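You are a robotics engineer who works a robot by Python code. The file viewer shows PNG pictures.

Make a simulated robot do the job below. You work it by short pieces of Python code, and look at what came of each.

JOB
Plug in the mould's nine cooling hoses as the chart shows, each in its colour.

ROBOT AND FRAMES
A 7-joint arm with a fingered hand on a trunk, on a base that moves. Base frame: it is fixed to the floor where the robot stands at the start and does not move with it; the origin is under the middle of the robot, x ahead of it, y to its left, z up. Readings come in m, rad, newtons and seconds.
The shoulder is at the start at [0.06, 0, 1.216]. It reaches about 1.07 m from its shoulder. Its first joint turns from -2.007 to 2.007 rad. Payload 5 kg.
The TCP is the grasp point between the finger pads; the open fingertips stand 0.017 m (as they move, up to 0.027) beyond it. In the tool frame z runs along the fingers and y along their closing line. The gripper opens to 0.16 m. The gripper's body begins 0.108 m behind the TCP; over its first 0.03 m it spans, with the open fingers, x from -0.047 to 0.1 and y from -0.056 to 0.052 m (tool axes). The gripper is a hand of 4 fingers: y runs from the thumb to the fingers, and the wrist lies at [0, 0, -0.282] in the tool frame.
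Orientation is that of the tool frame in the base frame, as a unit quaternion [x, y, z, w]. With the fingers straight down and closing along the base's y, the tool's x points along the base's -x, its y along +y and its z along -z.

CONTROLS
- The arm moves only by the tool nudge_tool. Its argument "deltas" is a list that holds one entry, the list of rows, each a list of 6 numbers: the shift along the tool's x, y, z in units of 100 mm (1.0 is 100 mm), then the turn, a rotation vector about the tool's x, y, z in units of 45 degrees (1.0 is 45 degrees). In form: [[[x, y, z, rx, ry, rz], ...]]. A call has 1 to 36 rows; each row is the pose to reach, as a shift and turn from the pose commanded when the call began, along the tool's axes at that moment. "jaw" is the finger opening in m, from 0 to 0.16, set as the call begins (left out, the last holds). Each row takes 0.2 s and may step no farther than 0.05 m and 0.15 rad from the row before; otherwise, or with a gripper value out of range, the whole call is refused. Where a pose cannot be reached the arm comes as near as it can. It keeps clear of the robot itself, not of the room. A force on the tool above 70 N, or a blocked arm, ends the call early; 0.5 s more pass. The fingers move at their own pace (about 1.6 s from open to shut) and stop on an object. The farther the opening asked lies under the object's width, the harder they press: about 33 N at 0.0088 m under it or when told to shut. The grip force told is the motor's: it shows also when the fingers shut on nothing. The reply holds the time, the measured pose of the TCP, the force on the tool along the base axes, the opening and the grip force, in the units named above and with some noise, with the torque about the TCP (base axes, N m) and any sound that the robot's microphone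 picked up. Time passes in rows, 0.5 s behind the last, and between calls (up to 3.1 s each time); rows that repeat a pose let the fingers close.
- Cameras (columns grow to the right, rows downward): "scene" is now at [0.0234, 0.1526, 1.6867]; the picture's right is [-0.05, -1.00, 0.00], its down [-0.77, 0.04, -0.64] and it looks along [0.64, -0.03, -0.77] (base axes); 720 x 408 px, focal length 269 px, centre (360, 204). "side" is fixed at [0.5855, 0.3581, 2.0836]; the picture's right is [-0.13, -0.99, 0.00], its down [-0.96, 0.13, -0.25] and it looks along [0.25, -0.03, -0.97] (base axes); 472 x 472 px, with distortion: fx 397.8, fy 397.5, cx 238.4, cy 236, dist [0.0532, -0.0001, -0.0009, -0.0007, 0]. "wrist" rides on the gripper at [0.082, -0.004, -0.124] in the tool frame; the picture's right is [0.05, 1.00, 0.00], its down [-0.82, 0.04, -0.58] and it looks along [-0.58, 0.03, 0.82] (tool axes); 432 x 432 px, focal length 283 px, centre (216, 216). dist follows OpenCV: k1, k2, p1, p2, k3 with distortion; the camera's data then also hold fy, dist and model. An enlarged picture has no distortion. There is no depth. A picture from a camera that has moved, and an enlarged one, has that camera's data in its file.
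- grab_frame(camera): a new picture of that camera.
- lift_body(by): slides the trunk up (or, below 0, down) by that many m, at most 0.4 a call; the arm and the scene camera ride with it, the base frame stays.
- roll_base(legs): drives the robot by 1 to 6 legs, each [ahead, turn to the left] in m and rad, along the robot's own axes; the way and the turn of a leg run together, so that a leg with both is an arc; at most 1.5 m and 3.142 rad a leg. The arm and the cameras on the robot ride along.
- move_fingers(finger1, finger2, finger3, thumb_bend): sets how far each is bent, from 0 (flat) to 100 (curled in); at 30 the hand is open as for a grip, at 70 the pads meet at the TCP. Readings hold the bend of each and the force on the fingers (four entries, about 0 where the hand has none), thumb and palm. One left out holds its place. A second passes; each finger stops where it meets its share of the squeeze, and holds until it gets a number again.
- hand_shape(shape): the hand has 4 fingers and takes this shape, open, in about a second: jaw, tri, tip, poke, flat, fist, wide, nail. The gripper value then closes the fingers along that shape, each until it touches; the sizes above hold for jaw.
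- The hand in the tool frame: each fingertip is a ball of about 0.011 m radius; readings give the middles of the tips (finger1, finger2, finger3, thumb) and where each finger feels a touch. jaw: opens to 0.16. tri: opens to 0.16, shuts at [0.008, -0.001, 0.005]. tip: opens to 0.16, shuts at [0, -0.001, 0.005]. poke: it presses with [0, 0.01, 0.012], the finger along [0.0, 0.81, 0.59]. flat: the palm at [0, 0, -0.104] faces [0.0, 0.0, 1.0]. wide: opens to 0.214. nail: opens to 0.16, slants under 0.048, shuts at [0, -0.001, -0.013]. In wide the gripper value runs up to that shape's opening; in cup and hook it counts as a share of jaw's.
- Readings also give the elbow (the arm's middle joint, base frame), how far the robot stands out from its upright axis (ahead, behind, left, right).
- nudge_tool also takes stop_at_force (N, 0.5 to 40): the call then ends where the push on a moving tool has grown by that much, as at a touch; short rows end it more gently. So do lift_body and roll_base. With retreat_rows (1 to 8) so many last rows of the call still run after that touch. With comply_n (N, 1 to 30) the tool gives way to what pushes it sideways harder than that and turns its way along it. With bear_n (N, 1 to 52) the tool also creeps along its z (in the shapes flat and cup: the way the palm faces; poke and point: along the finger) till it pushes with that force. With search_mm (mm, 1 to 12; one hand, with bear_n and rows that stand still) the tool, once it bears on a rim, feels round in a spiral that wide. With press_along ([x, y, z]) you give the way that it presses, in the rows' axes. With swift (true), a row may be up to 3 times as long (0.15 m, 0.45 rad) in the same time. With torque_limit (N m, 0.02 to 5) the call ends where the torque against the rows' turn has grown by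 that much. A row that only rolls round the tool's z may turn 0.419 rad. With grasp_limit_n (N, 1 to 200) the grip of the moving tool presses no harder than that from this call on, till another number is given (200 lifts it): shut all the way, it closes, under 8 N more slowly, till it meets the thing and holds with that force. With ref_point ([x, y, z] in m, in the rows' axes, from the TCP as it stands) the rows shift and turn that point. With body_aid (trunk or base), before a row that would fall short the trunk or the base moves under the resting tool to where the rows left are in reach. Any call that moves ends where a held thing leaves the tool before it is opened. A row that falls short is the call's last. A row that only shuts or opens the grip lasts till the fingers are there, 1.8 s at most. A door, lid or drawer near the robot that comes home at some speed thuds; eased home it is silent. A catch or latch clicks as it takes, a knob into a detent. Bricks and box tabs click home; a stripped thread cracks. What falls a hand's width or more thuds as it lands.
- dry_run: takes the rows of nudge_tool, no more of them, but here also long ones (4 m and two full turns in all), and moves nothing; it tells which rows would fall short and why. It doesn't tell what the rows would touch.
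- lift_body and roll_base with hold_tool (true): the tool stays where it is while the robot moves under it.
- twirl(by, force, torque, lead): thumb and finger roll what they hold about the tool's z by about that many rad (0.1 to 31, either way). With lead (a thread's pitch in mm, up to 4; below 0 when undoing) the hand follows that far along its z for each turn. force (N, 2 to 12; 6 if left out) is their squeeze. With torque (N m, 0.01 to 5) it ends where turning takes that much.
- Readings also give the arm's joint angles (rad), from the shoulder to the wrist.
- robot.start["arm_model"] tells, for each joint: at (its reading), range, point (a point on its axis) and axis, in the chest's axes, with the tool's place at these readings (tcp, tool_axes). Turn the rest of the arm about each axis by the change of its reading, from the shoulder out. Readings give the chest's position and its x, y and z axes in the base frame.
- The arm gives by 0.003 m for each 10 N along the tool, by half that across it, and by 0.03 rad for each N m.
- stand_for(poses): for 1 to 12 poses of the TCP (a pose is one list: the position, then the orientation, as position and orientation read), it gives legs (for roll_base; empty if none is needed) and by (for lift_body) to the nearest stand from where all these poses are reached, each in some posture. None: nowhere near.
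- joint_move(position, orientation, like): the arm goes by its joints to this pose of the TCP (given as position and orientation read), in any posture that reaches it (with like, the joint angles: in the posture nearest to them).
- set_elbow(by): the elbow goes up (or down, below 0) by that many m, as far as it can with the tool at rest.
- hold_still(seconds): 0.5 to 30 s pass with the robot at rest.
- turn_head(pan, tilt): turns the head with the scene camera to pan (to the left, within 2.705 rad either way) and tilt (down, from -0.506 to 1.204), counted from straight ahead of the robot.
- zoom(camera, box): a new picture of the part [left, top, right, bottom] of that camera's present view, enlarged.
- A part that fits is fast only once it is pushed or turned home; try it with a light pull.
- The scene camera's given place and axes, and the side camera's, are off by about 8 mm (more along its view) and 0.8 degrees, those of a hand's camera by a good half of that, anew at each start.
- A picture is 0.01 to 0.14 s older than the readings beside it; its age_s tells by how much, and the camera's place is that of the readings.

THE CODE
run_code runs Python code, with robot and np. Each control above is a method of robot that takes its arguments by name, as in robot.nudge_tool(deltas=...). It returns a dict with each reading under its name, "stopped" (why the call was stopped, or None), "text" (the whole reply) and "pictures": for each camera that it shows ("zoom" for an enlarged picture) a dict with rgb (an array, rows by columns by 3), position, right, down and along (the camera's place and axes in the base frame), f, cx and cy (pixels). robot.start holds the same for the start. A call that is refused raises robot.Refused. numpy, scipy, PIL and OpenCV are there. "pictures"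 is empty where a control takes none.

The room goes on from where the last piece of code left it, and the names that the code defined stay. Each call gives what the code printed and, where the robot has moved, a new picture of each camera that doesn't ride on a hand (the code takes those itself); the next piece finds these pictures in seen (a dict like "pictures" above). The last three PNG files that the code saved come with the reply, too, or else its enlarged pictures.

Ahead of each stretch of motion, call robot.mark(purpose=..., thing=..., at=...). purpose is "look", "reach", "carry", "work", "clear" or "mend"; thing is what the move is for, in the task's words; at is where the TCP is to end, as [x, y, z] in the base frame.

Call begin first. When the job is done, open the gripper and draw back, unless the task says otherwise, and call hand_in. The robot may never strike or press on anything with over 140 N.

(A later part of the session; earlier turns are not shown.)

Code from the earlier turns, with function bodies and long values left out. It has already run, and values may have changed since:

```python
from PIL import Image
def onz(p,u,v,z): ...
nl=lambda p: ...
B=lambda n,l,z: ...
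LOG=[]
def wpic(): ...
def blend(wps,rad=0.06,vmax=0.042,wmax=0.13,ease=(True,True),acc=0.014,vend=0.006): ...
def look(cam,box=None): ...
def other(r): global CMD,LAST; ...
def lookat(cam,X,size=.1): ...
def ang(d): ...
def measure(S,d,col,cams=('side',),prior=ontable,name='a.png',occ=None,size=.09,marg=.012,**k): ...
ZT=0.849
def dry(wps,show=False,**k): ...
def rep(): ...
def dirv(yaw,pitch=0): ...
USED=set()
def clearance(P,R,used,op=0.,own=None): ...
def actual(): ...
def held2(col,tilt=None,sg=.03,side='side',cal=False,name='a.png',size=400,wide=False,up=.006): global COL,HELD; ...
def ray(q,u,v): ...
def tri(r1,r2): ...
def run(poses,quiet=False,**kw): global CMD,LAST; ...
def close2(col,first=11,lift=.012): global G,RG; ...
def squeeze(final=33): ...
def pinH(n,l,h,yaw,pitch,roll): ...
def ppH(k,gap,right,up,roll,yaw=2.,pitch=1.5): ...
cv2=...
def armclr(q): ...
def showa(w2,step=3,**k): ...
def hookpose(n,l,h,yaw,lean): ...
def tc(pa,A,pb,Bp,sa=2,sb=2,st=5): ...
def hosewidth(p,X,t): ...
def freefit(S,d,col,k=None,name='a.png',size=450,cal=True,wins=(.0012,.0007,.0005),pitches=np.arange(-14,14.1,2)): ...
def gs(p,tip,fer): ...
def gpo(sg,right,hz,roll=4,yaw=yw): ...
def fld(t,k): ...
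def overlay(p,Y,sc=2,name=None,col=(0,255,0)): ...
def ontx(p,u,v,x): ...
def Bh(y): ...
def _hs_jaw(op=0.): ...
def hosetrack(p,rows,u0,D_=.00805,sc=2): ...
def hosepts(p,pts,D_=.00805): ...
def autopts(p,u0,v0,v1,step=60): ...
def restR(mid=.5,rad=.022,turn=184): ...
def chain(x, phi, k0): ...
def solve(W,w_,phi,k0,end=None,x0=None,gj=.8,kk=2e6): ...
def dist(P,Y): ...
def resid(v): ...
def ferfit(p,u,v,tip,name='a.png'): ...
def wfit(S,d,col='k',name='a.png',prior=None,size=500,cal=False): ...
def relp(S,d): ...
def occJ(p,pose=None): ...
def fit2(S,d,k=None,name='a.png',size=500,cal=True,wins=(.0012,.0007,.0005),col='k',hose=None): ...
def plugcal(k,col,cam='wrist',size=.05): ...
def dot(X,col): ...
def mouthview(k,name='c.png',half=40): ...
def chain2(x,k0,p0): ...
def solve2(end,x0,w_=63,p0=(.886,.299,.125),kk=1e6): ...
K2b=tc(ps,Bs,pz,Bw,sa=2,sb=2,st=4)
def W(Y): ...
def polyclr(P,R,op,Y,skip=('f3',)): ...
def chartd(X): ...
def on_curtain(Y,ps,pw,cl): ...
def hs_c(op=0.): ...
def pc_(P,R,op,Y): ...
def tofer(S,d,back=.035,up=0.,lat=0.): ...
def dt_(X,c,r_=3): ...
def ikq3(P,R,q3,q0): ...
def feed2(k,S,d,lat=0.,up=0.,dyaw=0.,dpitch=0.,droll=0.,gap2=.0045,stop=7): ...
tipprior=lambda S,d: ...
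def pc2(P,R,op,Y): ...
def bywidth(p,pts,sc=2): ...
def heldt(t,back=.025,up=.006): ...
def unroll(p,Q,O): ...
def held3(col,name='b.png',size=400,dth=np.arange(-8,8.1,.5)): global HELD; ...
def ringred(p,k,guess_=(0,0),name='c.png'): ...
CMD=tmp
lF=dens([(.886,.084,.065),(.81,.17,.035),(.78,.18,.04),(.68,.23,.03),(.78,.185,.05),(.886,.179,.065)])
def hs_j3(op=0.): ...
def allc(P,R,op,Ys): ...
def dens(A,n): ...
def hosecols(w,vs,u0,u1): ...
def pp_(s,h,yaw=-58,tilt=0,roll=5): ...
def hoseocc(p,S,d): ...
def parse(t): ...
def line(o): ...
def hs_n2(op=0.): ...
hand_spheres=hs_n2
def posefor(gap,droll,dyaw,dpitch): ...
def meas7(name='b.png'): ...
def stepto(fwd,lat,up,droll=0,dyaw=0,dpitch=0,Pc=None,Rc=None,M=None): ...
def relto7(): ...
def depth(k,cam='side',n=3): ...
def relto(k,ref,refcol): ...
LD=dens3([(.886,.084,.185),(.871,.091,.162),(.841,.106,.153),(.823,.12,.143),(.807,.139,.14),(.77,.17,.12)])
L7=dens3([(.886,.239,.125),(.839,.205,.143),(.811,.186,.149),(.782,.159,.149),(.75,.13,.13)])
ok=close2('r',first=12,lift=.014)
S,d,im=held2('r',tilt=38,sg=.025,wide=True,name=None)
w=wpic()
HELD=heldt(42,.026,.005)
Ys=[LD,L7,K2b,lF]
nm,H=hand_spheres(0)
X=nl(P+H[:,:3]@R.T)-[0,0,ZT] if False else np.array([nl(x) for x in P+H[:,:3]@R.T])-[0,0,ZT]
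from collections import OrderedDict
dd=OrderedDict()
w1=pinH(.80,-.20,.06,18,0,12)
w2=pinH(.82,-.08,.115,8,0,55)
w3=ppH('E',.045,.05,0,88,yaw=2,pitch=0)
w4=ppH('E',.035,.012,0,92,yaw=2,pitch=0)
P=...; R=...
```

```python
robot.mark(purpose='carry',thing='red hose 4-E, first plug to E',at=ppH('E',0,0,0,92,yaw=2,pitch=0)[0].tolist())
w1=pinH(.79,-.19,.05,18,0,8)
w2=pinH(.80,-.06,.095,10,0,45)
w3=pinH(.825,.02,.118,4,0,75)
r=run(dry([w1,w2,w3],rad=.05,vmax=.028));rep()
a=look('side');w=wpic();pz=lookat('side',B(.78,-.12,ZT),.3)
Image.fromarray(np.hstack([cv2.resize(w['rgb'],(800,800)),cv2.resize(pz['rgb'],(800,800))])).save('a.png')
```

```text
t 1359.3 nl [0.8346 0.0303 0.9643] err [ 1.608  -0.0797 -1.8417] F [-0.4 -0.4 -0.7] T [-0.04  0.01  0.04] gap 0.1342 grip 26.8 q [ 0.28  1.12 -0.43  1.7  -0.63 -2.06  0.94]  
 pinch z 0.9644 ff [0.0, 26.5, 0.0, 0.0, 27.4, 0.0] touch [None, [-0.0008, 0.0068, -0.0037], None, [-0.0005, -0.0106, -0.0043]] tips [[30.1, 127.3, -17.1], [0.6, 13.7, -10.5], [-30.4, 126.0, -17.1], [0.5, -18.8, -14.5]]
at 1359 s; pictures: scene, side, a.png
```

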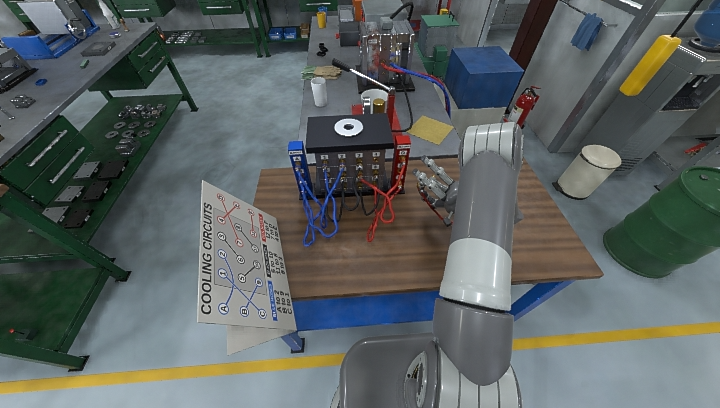

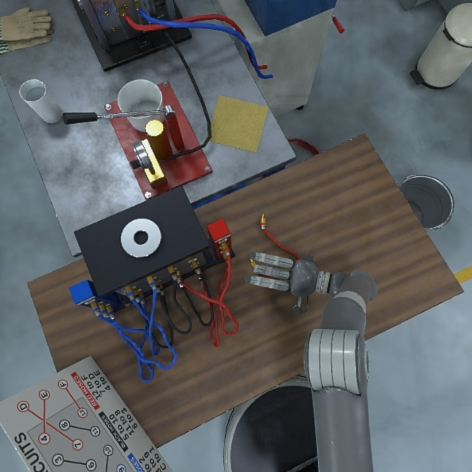

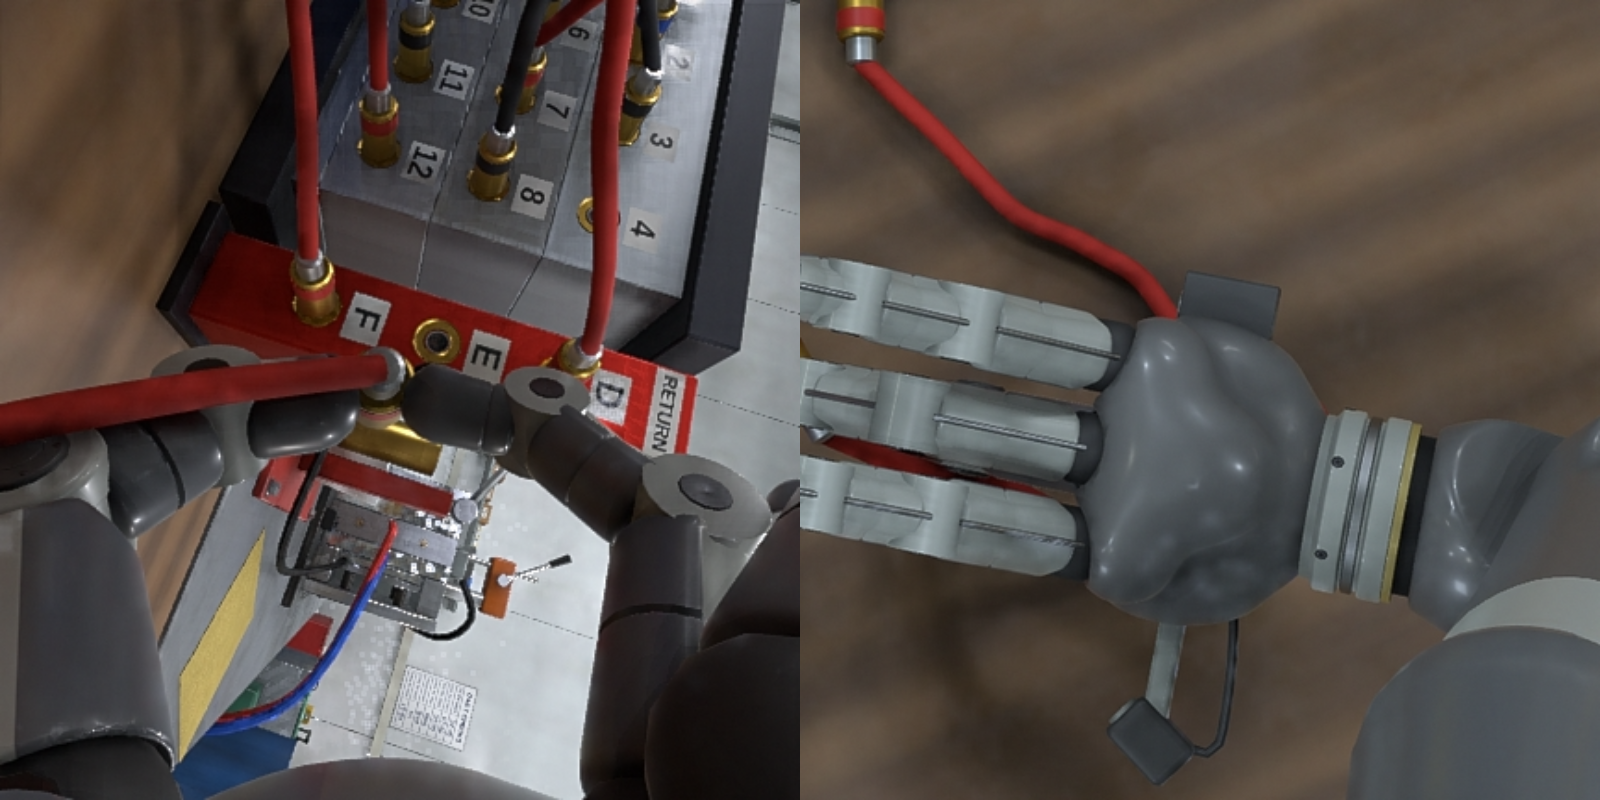

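```python
p=look('side')
Sg,dg=gs(p,(264,214),(263.5,228))
S2,d2,im2=measure(Sg,dg,'r',cams=('side',),name='a.png')
print(nl(S2-d2*.037))
print(nl(np.array(p['position'])))
import re
for t in LOG[-140:]:
    pass
print(LOG[-1][:900])
wa=pinH(.81,-.05,.20,4,0,70);wb=pinH(.815,-.14,.27,0,0,65)
showa([wa,wb],step=2,vmax=.028)
```

```text
plug [ 0.9844 -0.0779  0.858 ] (-24.2, 0.5) 231
[ 0.9506 -0.0627  0.8577]
[0.6725 0.1555 2.0826]
time: 1359.3
position: [0.7844, 0.2867, 0.9643]
orientation: [0.075, 0.771, 0.609, 0.173]
force: [-0.3, -0.5, -0.7]
wrist_torque: [-0.04, 0.0, 0.04]
finger_gap: 0.1342
grasp_force: 26.8
shape: fingers
bend: [0.0, 73.0, 0.0, 57.0]
finger forces: [0.0, 26.5, 0.0, 0.0, 27.4, 0.0]
fingertips: [[0.0301, 0.1273, -0.0171], [0.0006, 0.0137, -0.0105], [-0.0304, 0.126, -0.0171], [0.0005, -0.0188, -0.0145]]
touch: [-, [-0.0008, 0.0068, -0.0037], -, [-0.0005, -0.0106, -0.0043]]
joint angles: [0.279, 1.122, -0.433, 1.705, -0.632, -2.058, 0.935]
elbow: [0.5362, 0.1886, 1.3501]
joints allow a turn about the tool's z of: [2.269, -4.712]
trunk travel left (down, up): [-0.824, 0.166]
robot x, y, heading: [0.1154, 0.1831, 0.3]
stands out: [0.699, 0.302, 0.345, 0.385]
chest position: [0.115, 0.1831, 1.2145]
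chest axes: [[0.9553, 0.2957, 0.0], [-0.2957, 0.9553, 0.0001], [0.0, -0.0001, 1.0]]
head pan, tilt: [
[0.823 0.013 0.127] [ 0.29  1.11 -0.44  1.7  -0.65 -2.07  0.95  0.  ] (0.449, array([0.57, 0.01, 1.36])) (522, 'cam')
[ 0.817 -0.019  0.163] [ 0.31  1.04 -0.49  1.71 -0.69 -2.09  1.    0.  ] (0.454, array([0.55, 0.01, 1.38])) (560, 'cam')
[ 0.812 -0.054  0.2  ] [ 0.34  0.97 -0.53  1.68 -0.74 -2.1   1.05  0.  ] (0.458, array([0.54, 0.  , 1.4 ])) (602, 'cam')
[ 0.812 -0.093  0.233] [ 0.38  0.93 -0.56  1.63 -0.77 -2.1   1.11  0.  ] (0.462, array([ 0.52, -0.01,  1.42])) (645, 'cam')
[ 0.814 -0.131  0.263] [ 0.41  0.91 -0.59  1.56 -0.79 -2.1   1.17  0.  ] (0.466, array([ 0.51, -0.02,  1.43])) (687, 'cam')
[ 0.815 -0.14   0.27 ] [ 0.42  0.9  -0.59  1.54 -0.79 -2.1   1.19  0.  ] (0.467, array([ 0.51, -0.02,  1.43])) (697, 'cam')
10 every row is in reach
at 1359 s; pictures: scene, side, a.png
```

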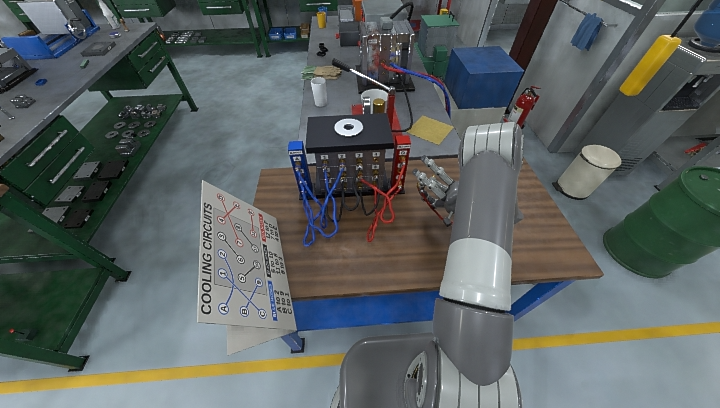

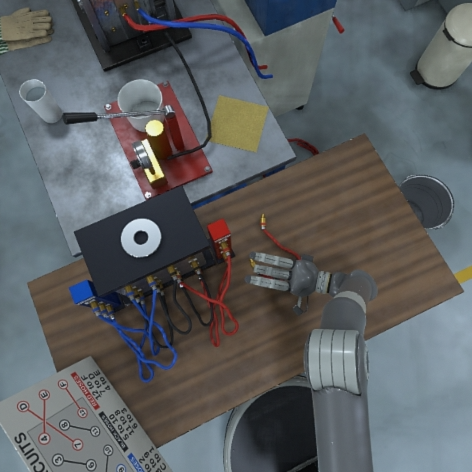

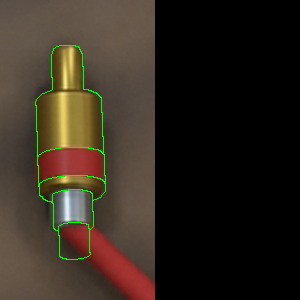

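```python
robot.mark(purpose='mend',thing='red hose 4-E: turn its free plug so that it cannot roll against the manifold',at=pinH(.825,-.19,.31,0,0,65)[0].tolist())
wa=pinH(.815,-.08,.20,4,0,70);wb=pinH(.825,-.19,.31,0,0,65)
r=run(dry([wa,wb],vmax=.028));rep()
pz=lookat('side',B(.80,-.2,ZT+.1),.45);pb=lookat('scene',B(.8,-.2,ZT+.12),.5)
Image.fromarray(np.hstack([cv2.resize(pz['rgb'],(800,800)),cv2.resize(pb['rgb'],(int(800*pb['rgb'].shape[1]/pb['rgb'].shape[0]),800))])).save('a.png')
```

```text
t 1362.1 nl [ 0.8337 -0.1799  1.1539] err [ 0.0027  0.5913 -2.5579] F [ 0.5  0.6 -1.2] T [-0.03  0.03  0.02] gap 0.1342 grip 27.7 q [ 0.52  0.92 -0.56  1.36 -0.81 -2.14  1.34]  
 pinch z 1.1550 ff [0.0, 26.7, 0.0, 0.0, 27.6, 0.0] touch [None, [-0.0022, 0.007, -0.0041], None, [-0.0015, -0.0109, -0.0054]] tips [[30.1, 127.3, -17.1], [0.6, 13.7, -10.5], [-30.4, 126.0, -17.1], [0.5, -18.8, -14.5]]
at 1363 s; pictures: scene, side
```

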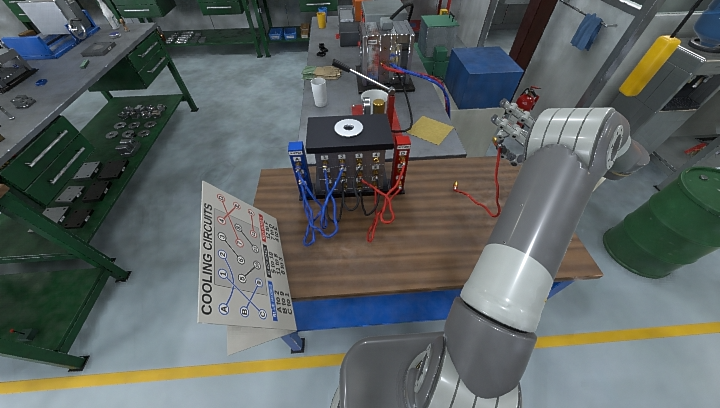

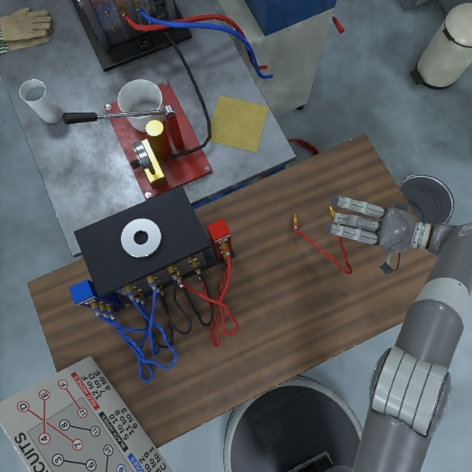

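```python
wb=pinH(.875,-.235,.43,0,0,65)
robot.mark(purpose='mend',thing='red hose 4-E: turn its free plug so that it cannot roll against the manifold',at=wb[0].tolist())
r=run(dry([wb],vmax=.022));rep()
pz=lookat('side',B(.86,-.23,ZT+.03),.2);pb=lookat('scene',B(.86,-.23,ZT+.03),.25)
Image.fromarray(np.hstack([cv2.resize(pz['rgb'],(700,700)),cv2.resize(pb['rgb'],(int(700*pb['rgb'].shape[1]/pb['rgb'].shape[0]),700))])).save('a.png')
```

```text
t 1365.5 nl [ 0.8828 -0.2251  1.2751] err [-0.8588  0.3946 -1.3579] F [-1.1  0.1 -0.6] T [ 0.02 -0.02 -0.01] gap 0.1342 grip 27.6 q [ 0.66  0.96 -0.46  0.89 -0.82 -2.15  1.74]  
 pinch z 1.2765 ff [0.0, 26.6, 0.1, 0.1, 27.4, 0.0] touch [None, [-0.0021, 0.0055, -0.0041], None, [-0.0013, -0.0111, -0.0055]] tips [[30.1, 127.3, -17.1], [0.6, 13.7, -10.5], [-30.4, 126.0, -17.1], [0.5, -18.8, -14.5]]
at 1366 s; pictures: scene, side, a.png
```

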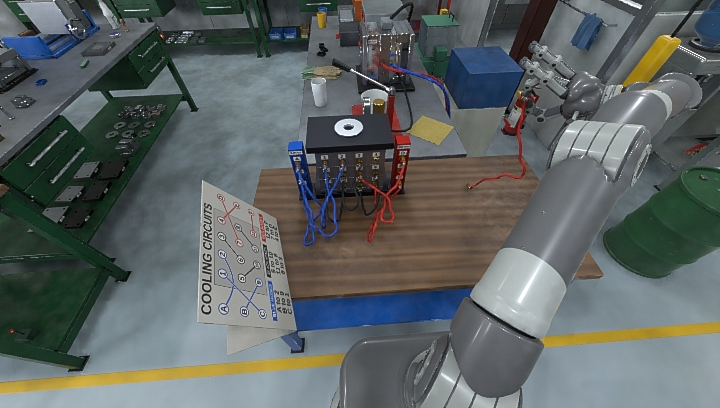

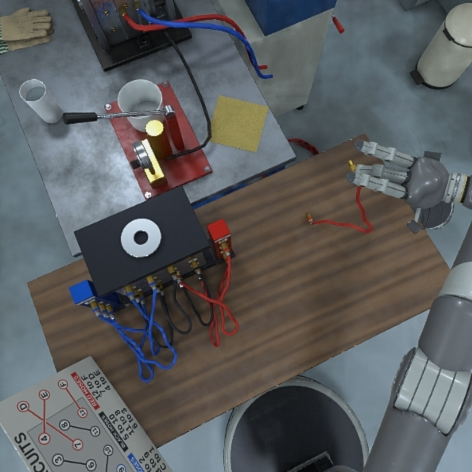

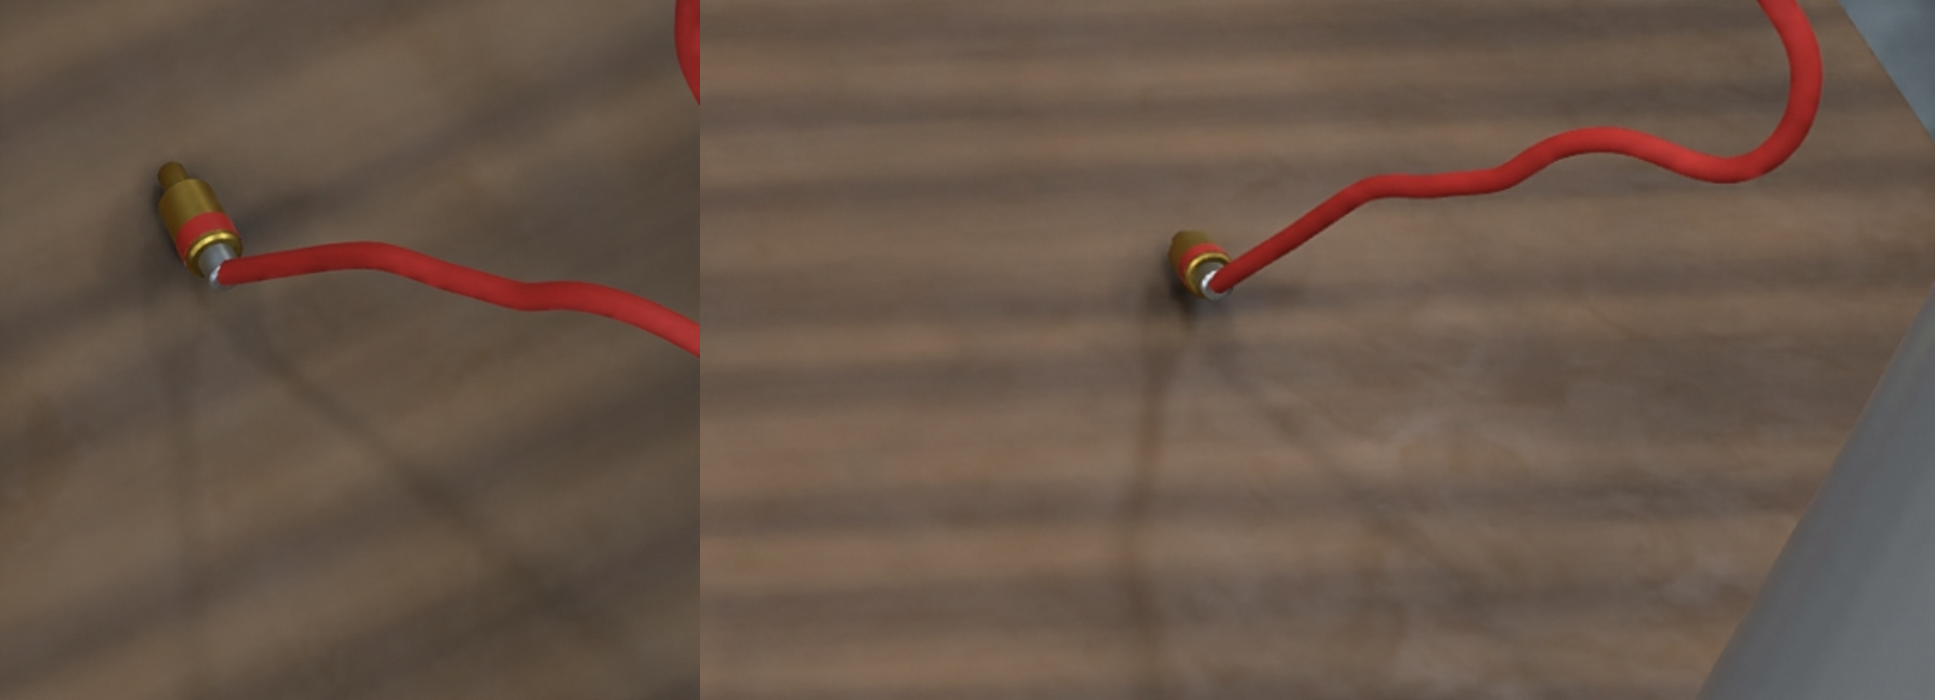

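```python
wb=pinH(.885,-.245,.472,0,0,65)
r=run(dry([wb],vmax=.010));rep()
pz=lookat('side',B(.9,-.21,ZT+.03),.16);pb=lookat('scene',B(.9,-.21,ZT+.03),.2)
Image.fromarray(np.hstack([cv2.resize(pz['rgb'],(700,700)),cv2.resize(pb['rgb'],(int(700*pb['rgb'].shape[1]/pb['rgb'].shape[0]),700))])).save('a.png')
print(pz['rgb'].shape,pb['rgb'].shape)
```

```text
t 1367.8 nl [ 0.8927 -0.2349  1.3159] err [-0.9816  0.6662 -2.5579] F [-0.2  0.3 -1.8] T [-0.01 -0.01 -0.01] gap 0.1342 grip 27.2 q [ 0.71  1.   -0.41  0.69 -0.82 -2.15  1.89]  
 pinch z 1.3183 ff [0.0, 26.6, 0.1, 0.0, 27.6, 0.0] touch [None, [-0.0022, 0.0066, -0.0042], None, [-0.0008, -0.0109, -0.0049]] tips [[30.1, 127.3, -17.1], [0.6, 13.7, -10.5], [-30.4, 126.0, -17.1], [-0.3, -19.9, -14.1]]
(472, 472, 3) (408, 720, 3)
at 1369 s; pictures: scene, side, a.png
```

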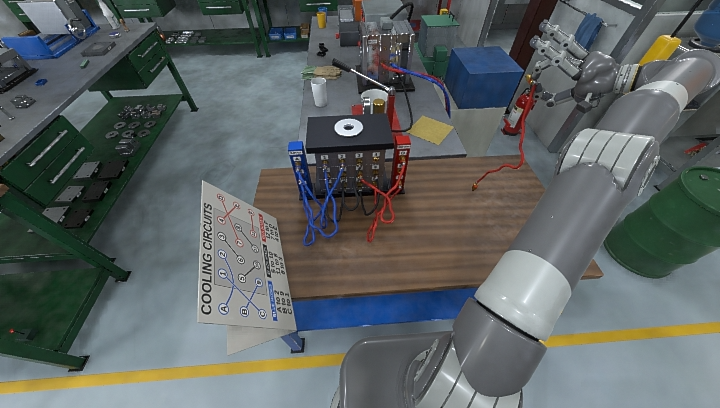

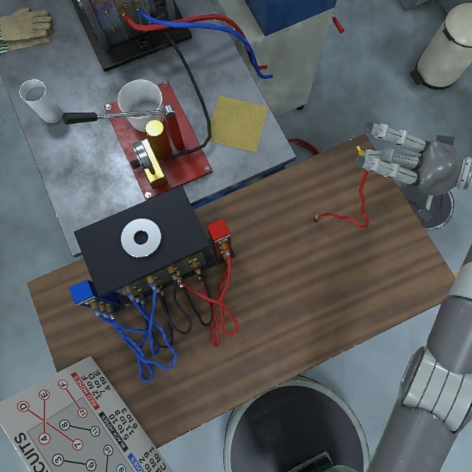

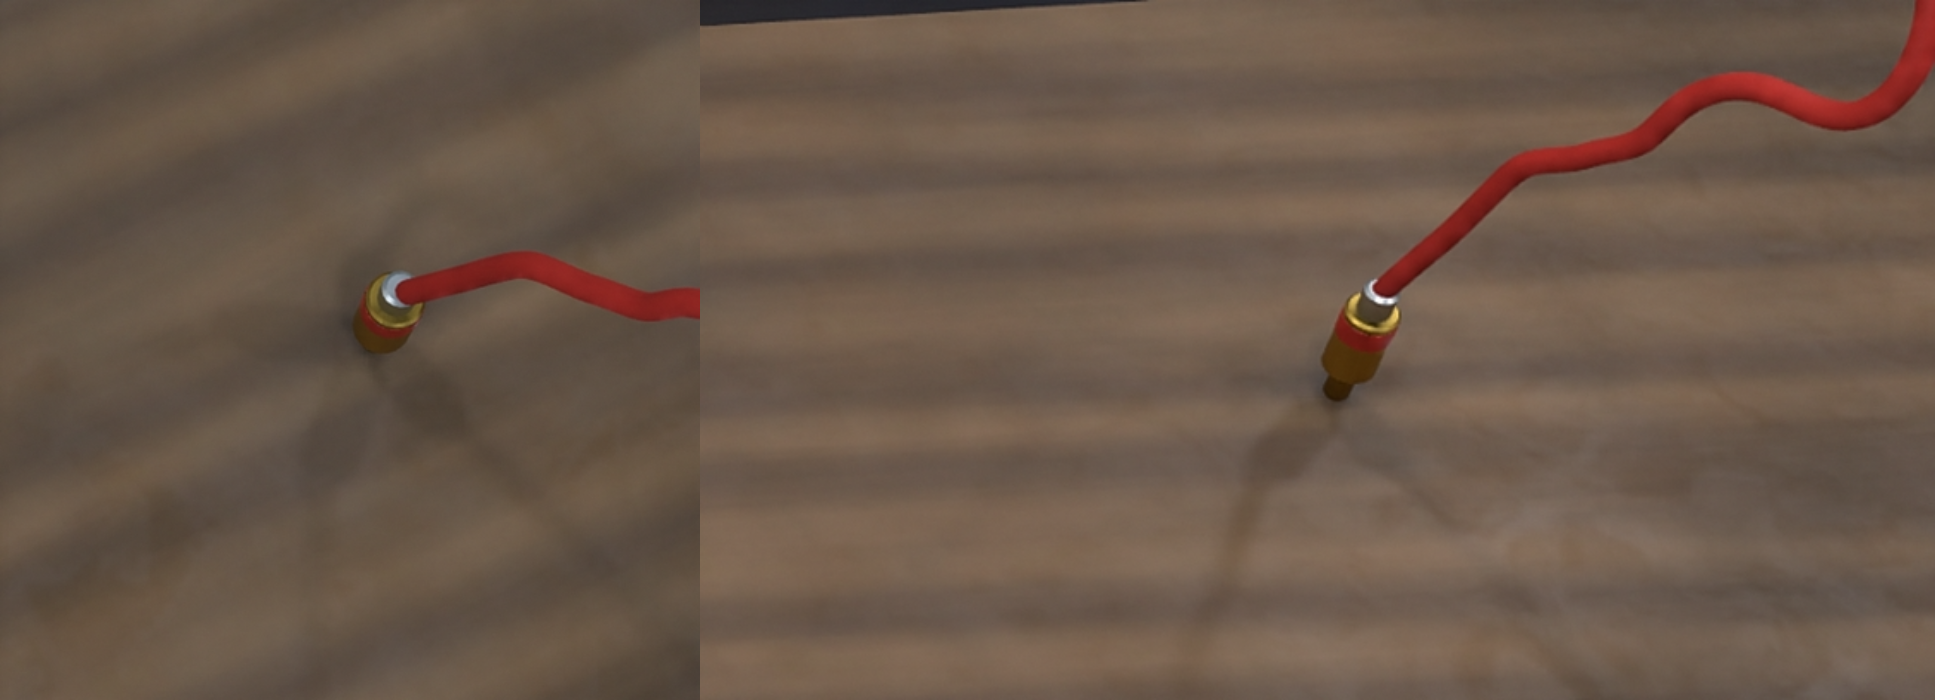

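```python
F2,e=tri(ray(pz,267.2,194.4),ray(pb,395.8,169.7));print(nl(F2)-[0,0,ZT],e)
T2=onz(pb,370.8,229.7,ZT+.002);print(nl(T2)-[0,0,ZT])
Pa,Ra=actual();print('ferrule1',nl(Pa+Ra@(HELD[0]-HELD[1]*.037))-[0,0,ZT])
wa=pinH(.885,-.19,.452,0,0,68);wb=pinH(.875,-.10,.36,0,0,76);wc=pinH(.86,-.01,.19,1,0,86)
w4=ppH('E',.040,.030,.003,92,yaw=2,pitch=0)
showa([wa,wb,wc,w4],step=2,vmax=.028)
for P,R in blend([tuple(CMD),wa,wb,wc,w4],vmax=.028)[::2]: print(allc(P,R,0,[LD,lF]))
```

```text
[ 0.907  -0.2262  0.0499] 0.0015790393648745513
[ 0.904 -0.227  0.002]
ferrule1 [ 0.8723 -0.2394  0.4676]
[ 0.885 -0.233  0.468] [ 0.69  0.97 -0.41  0.76 -0.82 -2.15  1.86  0.  ] (0.486, array([ 0.47, -0.09,  1.4 ])) (883, 'cam')
[ 0.884 -0.186  0.445] [ 0.57  0.86 -0.45  1.05 -0.82 -2.11  1.71  0.  ] (0.48, array([ 0.48, -0.05,  1.44])) (832, 'cam')
[ 0.88  -0.146  0.407] [ 0.5   0.83 -0.47  1.26 -0.81 -2.08  1.59  0.  ] (0.475, array([ 0.49, -0.03,  1.45])) (778, 'cam')
[ 0.876 -0.11   0.366] [ 0.44  0.83 -0.46  1.41 -0.77 -2.07  1.48  0.  ] (0.471, array([ 0.5 , -0.02,  1.45])) (726, 'cam')
[ 0.871 -0.079  0.32 ] [ 0.41  0.86 -0.44  1.51 -0.73 -2.07  1.39  0.  ] (0.468, array([ 0.51, -0.01,  1.44])) (677, 'cam')
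[ 0.867 -0.053  0.271] [ 0.4   0.93 -0.4   1.57 -0.69 -2.08  1.31  0.  ] (0.465, array([ 0.52, -0.01,  1.42])) (632, 'cam')
[ 0.863 -0.027  0.222] [ 0.4   1.   -0.36  1.6  -0.64 -2.09  1.24  0.  ] (0.462, array([ 0.54, -0.01,  1.39])) (589, 'cam')
[0.859 0.004 0.176] [ 0.39  1.09 -0.3   1.62 -0.6  -2.11  1.19  0.  ] (0.459, array([ 0.55, -0.02,  1.36])) (545, 'cam')
[0.857 0.04  0.137] [ 0.38  1.17 -0.24  1.62 -0.55 -2.12  1.14  0.  ] (0.455, array([ 0.57, -0.01,  1.33])) (500, 'cam')
[0.857 0.049 0.128] [ 0.37  1.19 -0.23  1.62 -0.54 -2.12  1.13  0.  ] (0.454, array([ 0.57, -0.01,  1.32])) (489, 'cam')
18 every row is in reach
((354, 'thd-mfR'), [(399, 'thd'), (480, 'thd')])
((301, 'thd-mfR'), [(346, 'thd'), (430, 'thd')])
((247, 'thd-mfR'), [(290, 'thd'), (373, 'thd')])
((195, 'thd-mfR'), [(234, 'thd'), (317, 'thd')])
((151, 'th-mfR'), [(182, 'thd'), (261, 'thd')])
((117, 'th-mfR'), [(138, 'thd'), (206, 'thd')])
((91, 'f2-mfR'), [(101, 'th'), (152, 'thd')])
((65, 'f2-D'), [(67, 'f2'), (99, 'thd')])
((40, 'f2-D'), [(38, 'f2'), (52, 'th')])
at 1369 s; pictures: scene, side
```

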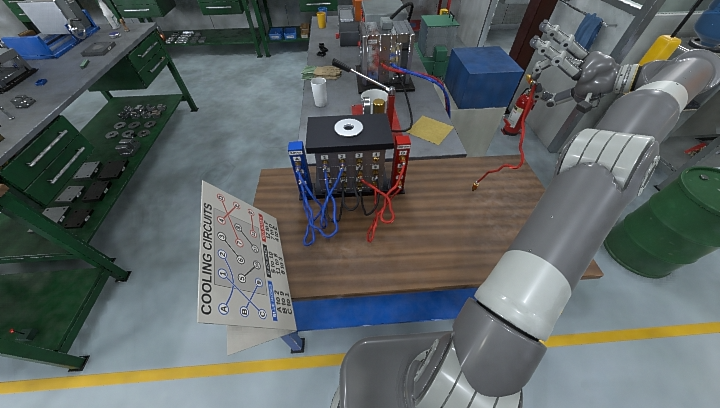

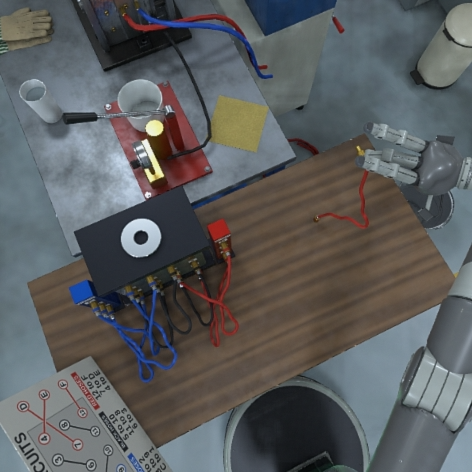

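```python
robot.mark(purpose='carry',thing='red hose 4-E, first plug to E',at=ppH('E',0,0,0,92,yaw=2,pitch=0)[0].tolist())
wa=pinH(.872,-.185,.458,0,0,68);wb=pinH(.858,-.125,.40,0,0,74)
r=run(dry([wa,wb],vmax=.014));rep()
pz=lookat('side',B(.9,-.2,ZT+.02),.16);pb=lookat('scene',B(.9,-.2,ZT+.02),.2)
Image.fromarray(np.hstack([cv2.resize(pz['rgb'],(700,700)),cv2.resize(pb['rgb'],(int(700*pb['rgb'].shape[1]/pb['rgb'].shape[0]),700))])).save('a.png')
```

```text
t 1371.6 nl [ 0.8659 -0.112   1.2468] err [-0.8145  3.2925 -1.1712] F [-0.5  0.1 -0.1] T [-0.01 -0.01 -0.02] gap 0.1342 grip 26.8 q [ 0.46  0.77 -0.48  1.42 -0.8  -2.09  1.52]  
 pinch z 1.2458 ff [0.0, 26.7, 0.0, 0.0, 27.5, 0.1] touch [None, [-0.0016, 0.006, -0.0043], None, [-0.0009, -0.0112, -0.005]] tips [[30.1, 127.3, -17.1], [0.6, 13.7, -10.5], [-30.4, 126.0, -17.1], [-0.3, -19.9, -14.1]]
at 1373 s; pictures: scene, side, a.png
```

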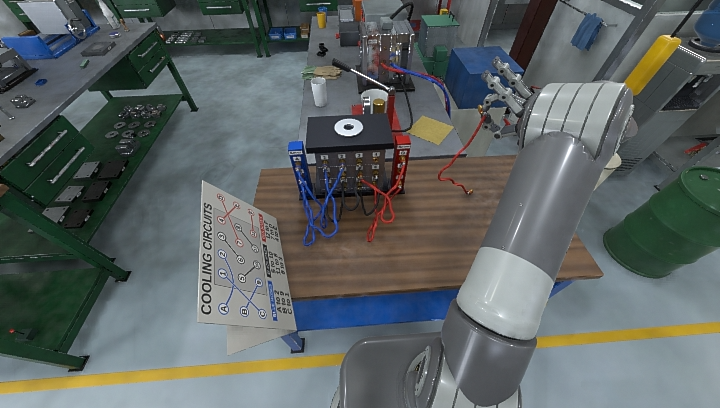

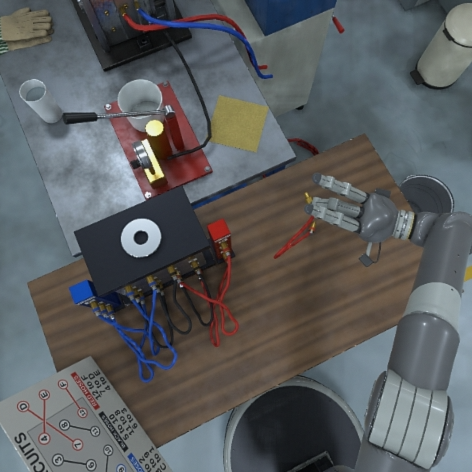

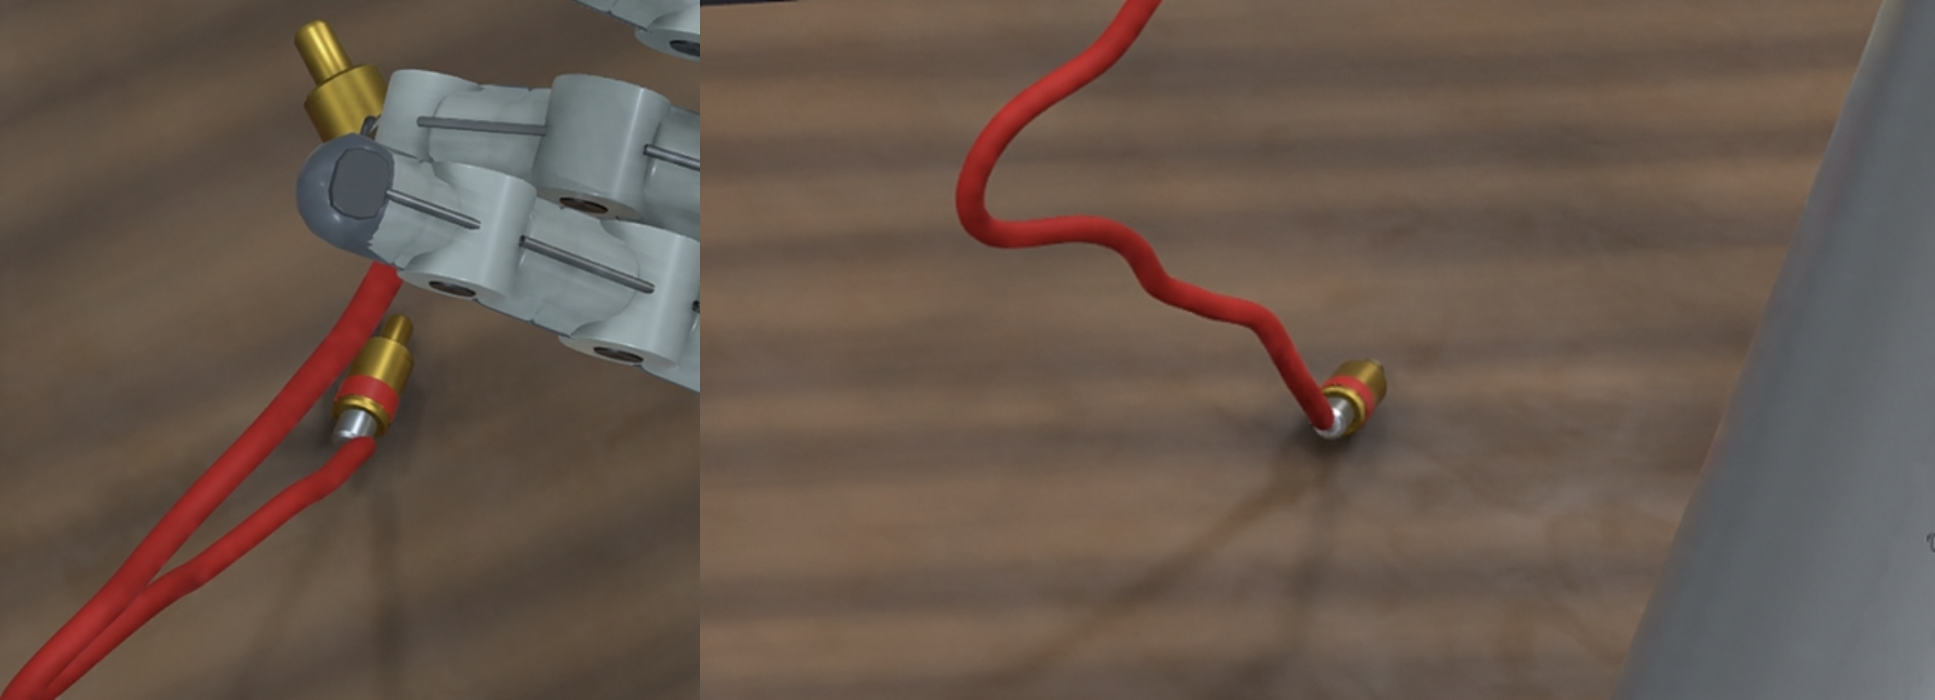

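```python
F2,e=tri(ray(pz,349/1.483-.5,436/1.483-.5),ray(pb,(1328-700)/1.7157-.5,423/1.7157-.5));print(nl(F2)-[0,0,ZT],e)
T2=onz(pz,402/1.483-.5,319/1.483-.5,ZT+.004);print(nl(T2)-[0,0,ZT]);dd_=T2-F2;print(ang(dd_/np.linalg.norm(dd_)),np.linalg.norm(dd_))
Pa,Ra=actual();F1=Pa+Ra@(HELD[0]-HELD[1]*.037);print('ferrule1',nl(F1)-[0,0,ZT],np.linalg.norm(F1-F2))
pz2=lookat('side',B(.85,-.13,ZT+.2),.3);pb2=lookat('scene',B(.85,-.13,ZT+.2),.45)
Image.fromarray(np.hstack([cv2.resize(pz2['rgb'],(700,700)),cv2.resize(pb2['rgb'],(1235,700))])).save('a.png')
```

```text
[ 0.8759 -0.1928  0.0121] 0.008700031787233952
[ 0.9051 -0.2237  0.004 ]
(-46.6, -10.8) 0.04321591201395694
ferrule1 [ 0.8466 -0.1161  0.3961] 0.392621428347409
at 1373 s; pictures: a.png
```

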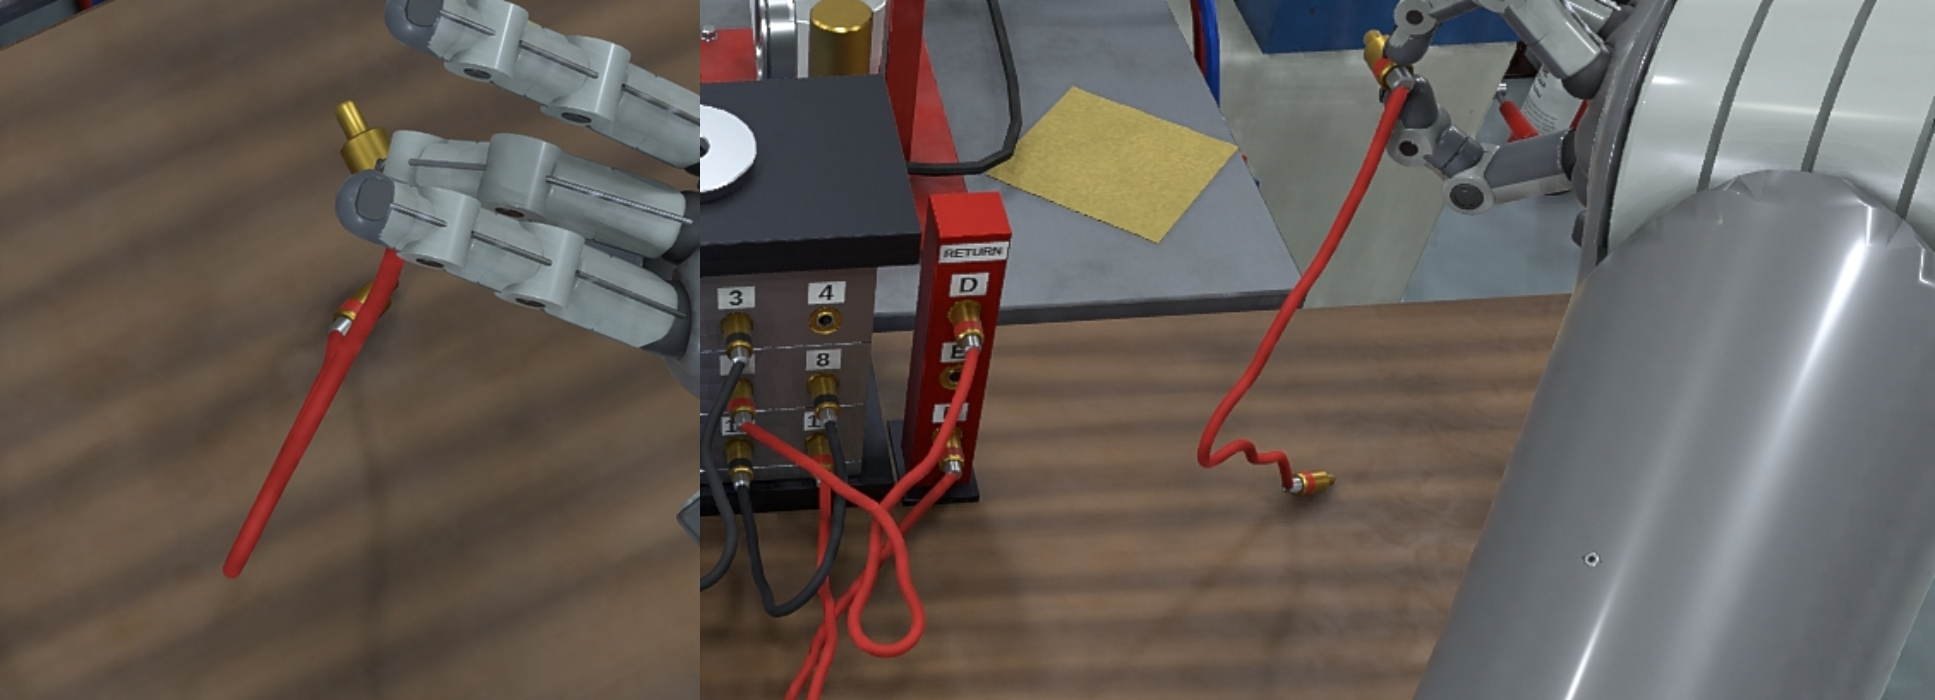

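```python
pz=lookat('side',B(.89,-.2,ZT+.01),.08);pb=lookat('scene',B(.89,-.2,ZT+.01),.1)
Image.fromarray(np.hstack([cv2.resize(pz['rgb'],(708,708)),cv2.resize(pb['rgb'],(1080,612))[:, :] if False else np.pad(cv2.resize(pb['rgb'],(1080,612)),((0,96),(0,0),(0,0)))])).save('a.png')
```

```text
at 1373 s; pictures: a.png
```

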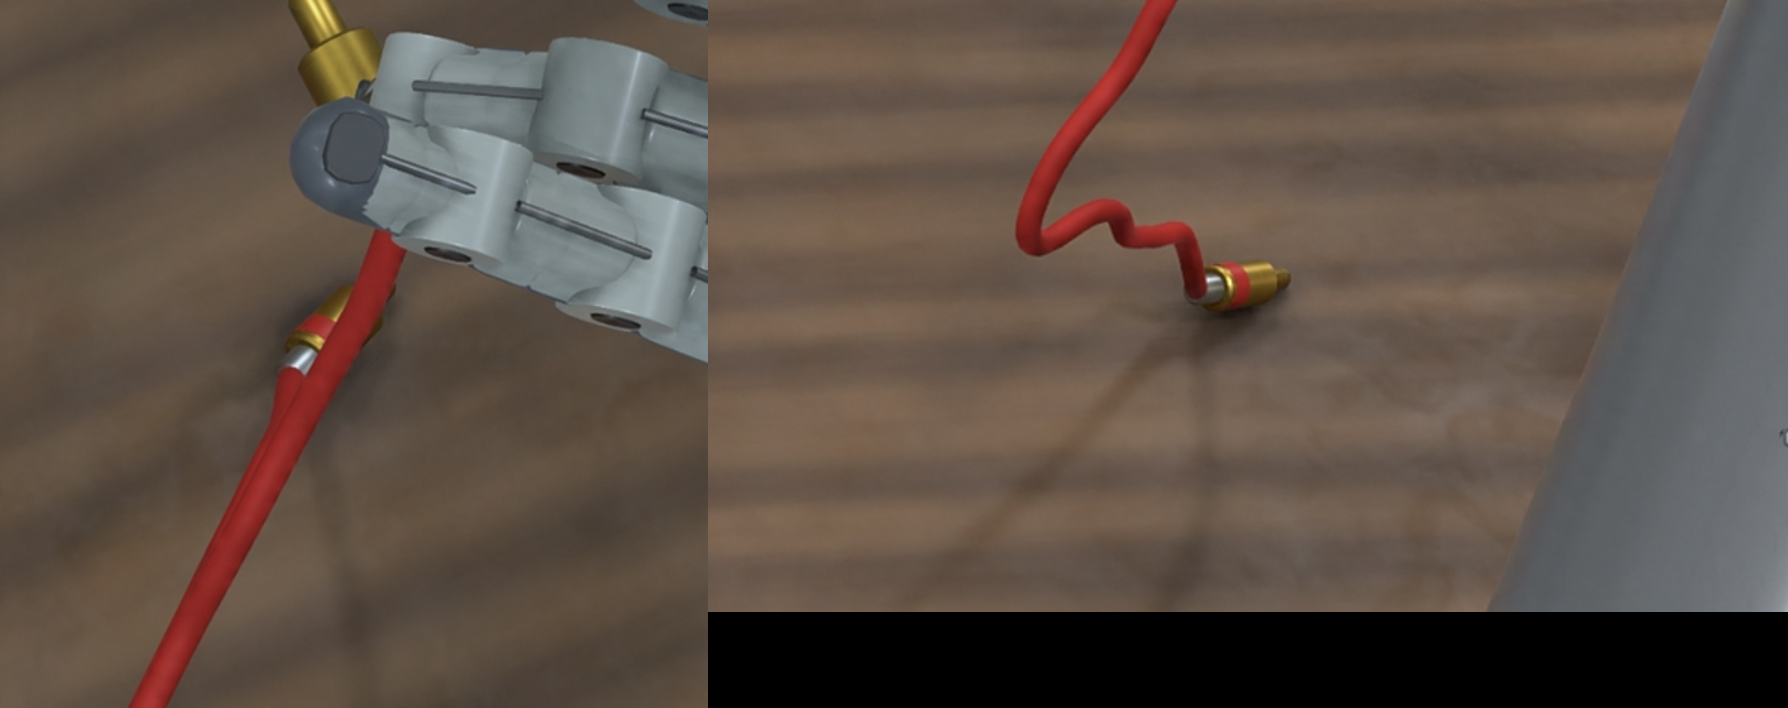

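```python
F2,e=tri(ray(pz,290/1.5-.5,371/1.5-.5),ray(pb,486/1.5-.5,291/1.5-.5));print(nl(F2)-[0,0,ZT],e)
T2=onz(pb,578/1.5-.5,277/1.5-.5,ZT+.004);print(nl(T2)-[0,0,ZT]);dd_=T2-F2;print(ang(dd_/np.linalg.norm(dd_)),np.linalg.norm(dd_))
S2,d2,im=measure(T2-dd_/np.linalg.norm(dd_)*.014,dd_/np.linalg.norm(dd_),'r',cams=('scene',),prior=lambda S,d:(((S+d*.014)[2]-ZT-.004)/.0005)**2+((d[2]+.34)/.02)**2,name='a.png')
```

```text
[ 0.8926 -0.1772  0.0182] 0.000279340674362732
[ 0.9089 -0.2233  0.004 ]
(-70.5, -16.2) 0.05093451577636136
plug [ 0.903  -0.2089  0.8578] (-69.1, -20.5) 366
at 1373 s; pictures: a.png
```

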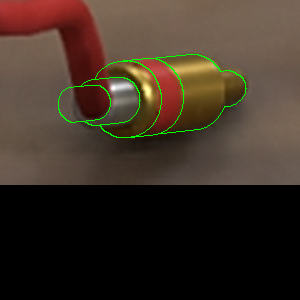

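```python
wa=pinH(.868,-.068,.382,0,0,78)
r=run(dry([wa],vmax=.012));rep()
r=other(robot.hold_still(seconds=1.0))
```

```text
t 1374.8 nl [ 0.8756 -0.0557  1.2274] err [-1.0586  2.4822 -3.2542] F [ 0.2 -0.4 -1.8] T [ 0.01 -0.01  0.02] gap 0.1342 grip 26.9 q [ 0.36  0.74 -0.48  1.56 -0.75 -2.05  1.45]  
 pinch z 1.2268 ff [0.1, 26.7, 0.1, 0.0, 27.6, 0.1] touch [None, [-0.0021, 0.0056, -0.0042], None, [-0.0017, -0.011, -0.0046]] tips [[30.1, 127.3, -17.1], [0.6, 13.7, -10.5], [-30.4, 126.0, -17.1], [-0.3, -19.9, -14.1]]
at 1376 s; pictures: scene, side
```

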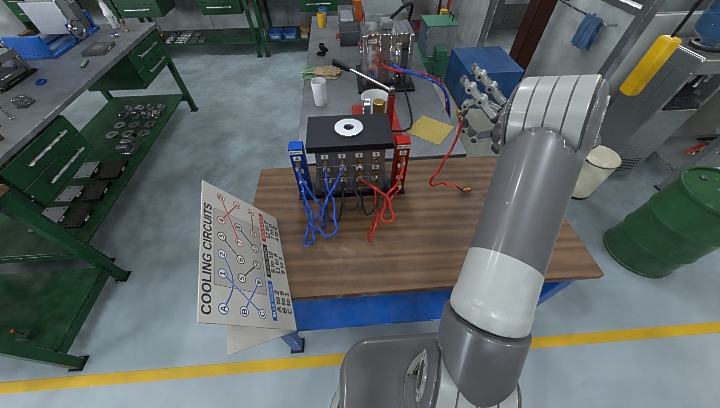

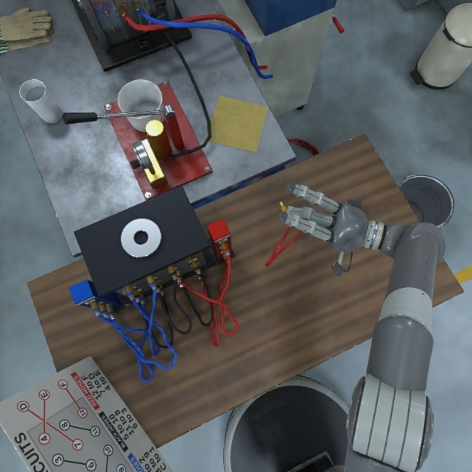

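```python
S2,d2,im=measure(S2,dirv(-85,-20),'r',cams=('scene','side'),prior=lambda S,d:(((S+d*.014)[2]-ZT-.004)/.001)**2,name=None)
pz2=lookat('side',B(.85,-.1,ZT+.2),.3);pb2=lookat('scene',B(.85,-.1,ZT+.2),.45)
Image.fromarray(np.vstack([np.hstack([cv2.resize(pz2['rgb'],(600,600)),cv2.resize(pb2['rgb'],(1059,600))]),np.pad(im,((0,0),(0,1659-im.shape[1]),(0,0)))])).save('a.png')
```

```text
plug [ 0.9001 -0.2023  0.8614] (-71.7, -24.8) 878
at 1377 s; pictures: a.png
```

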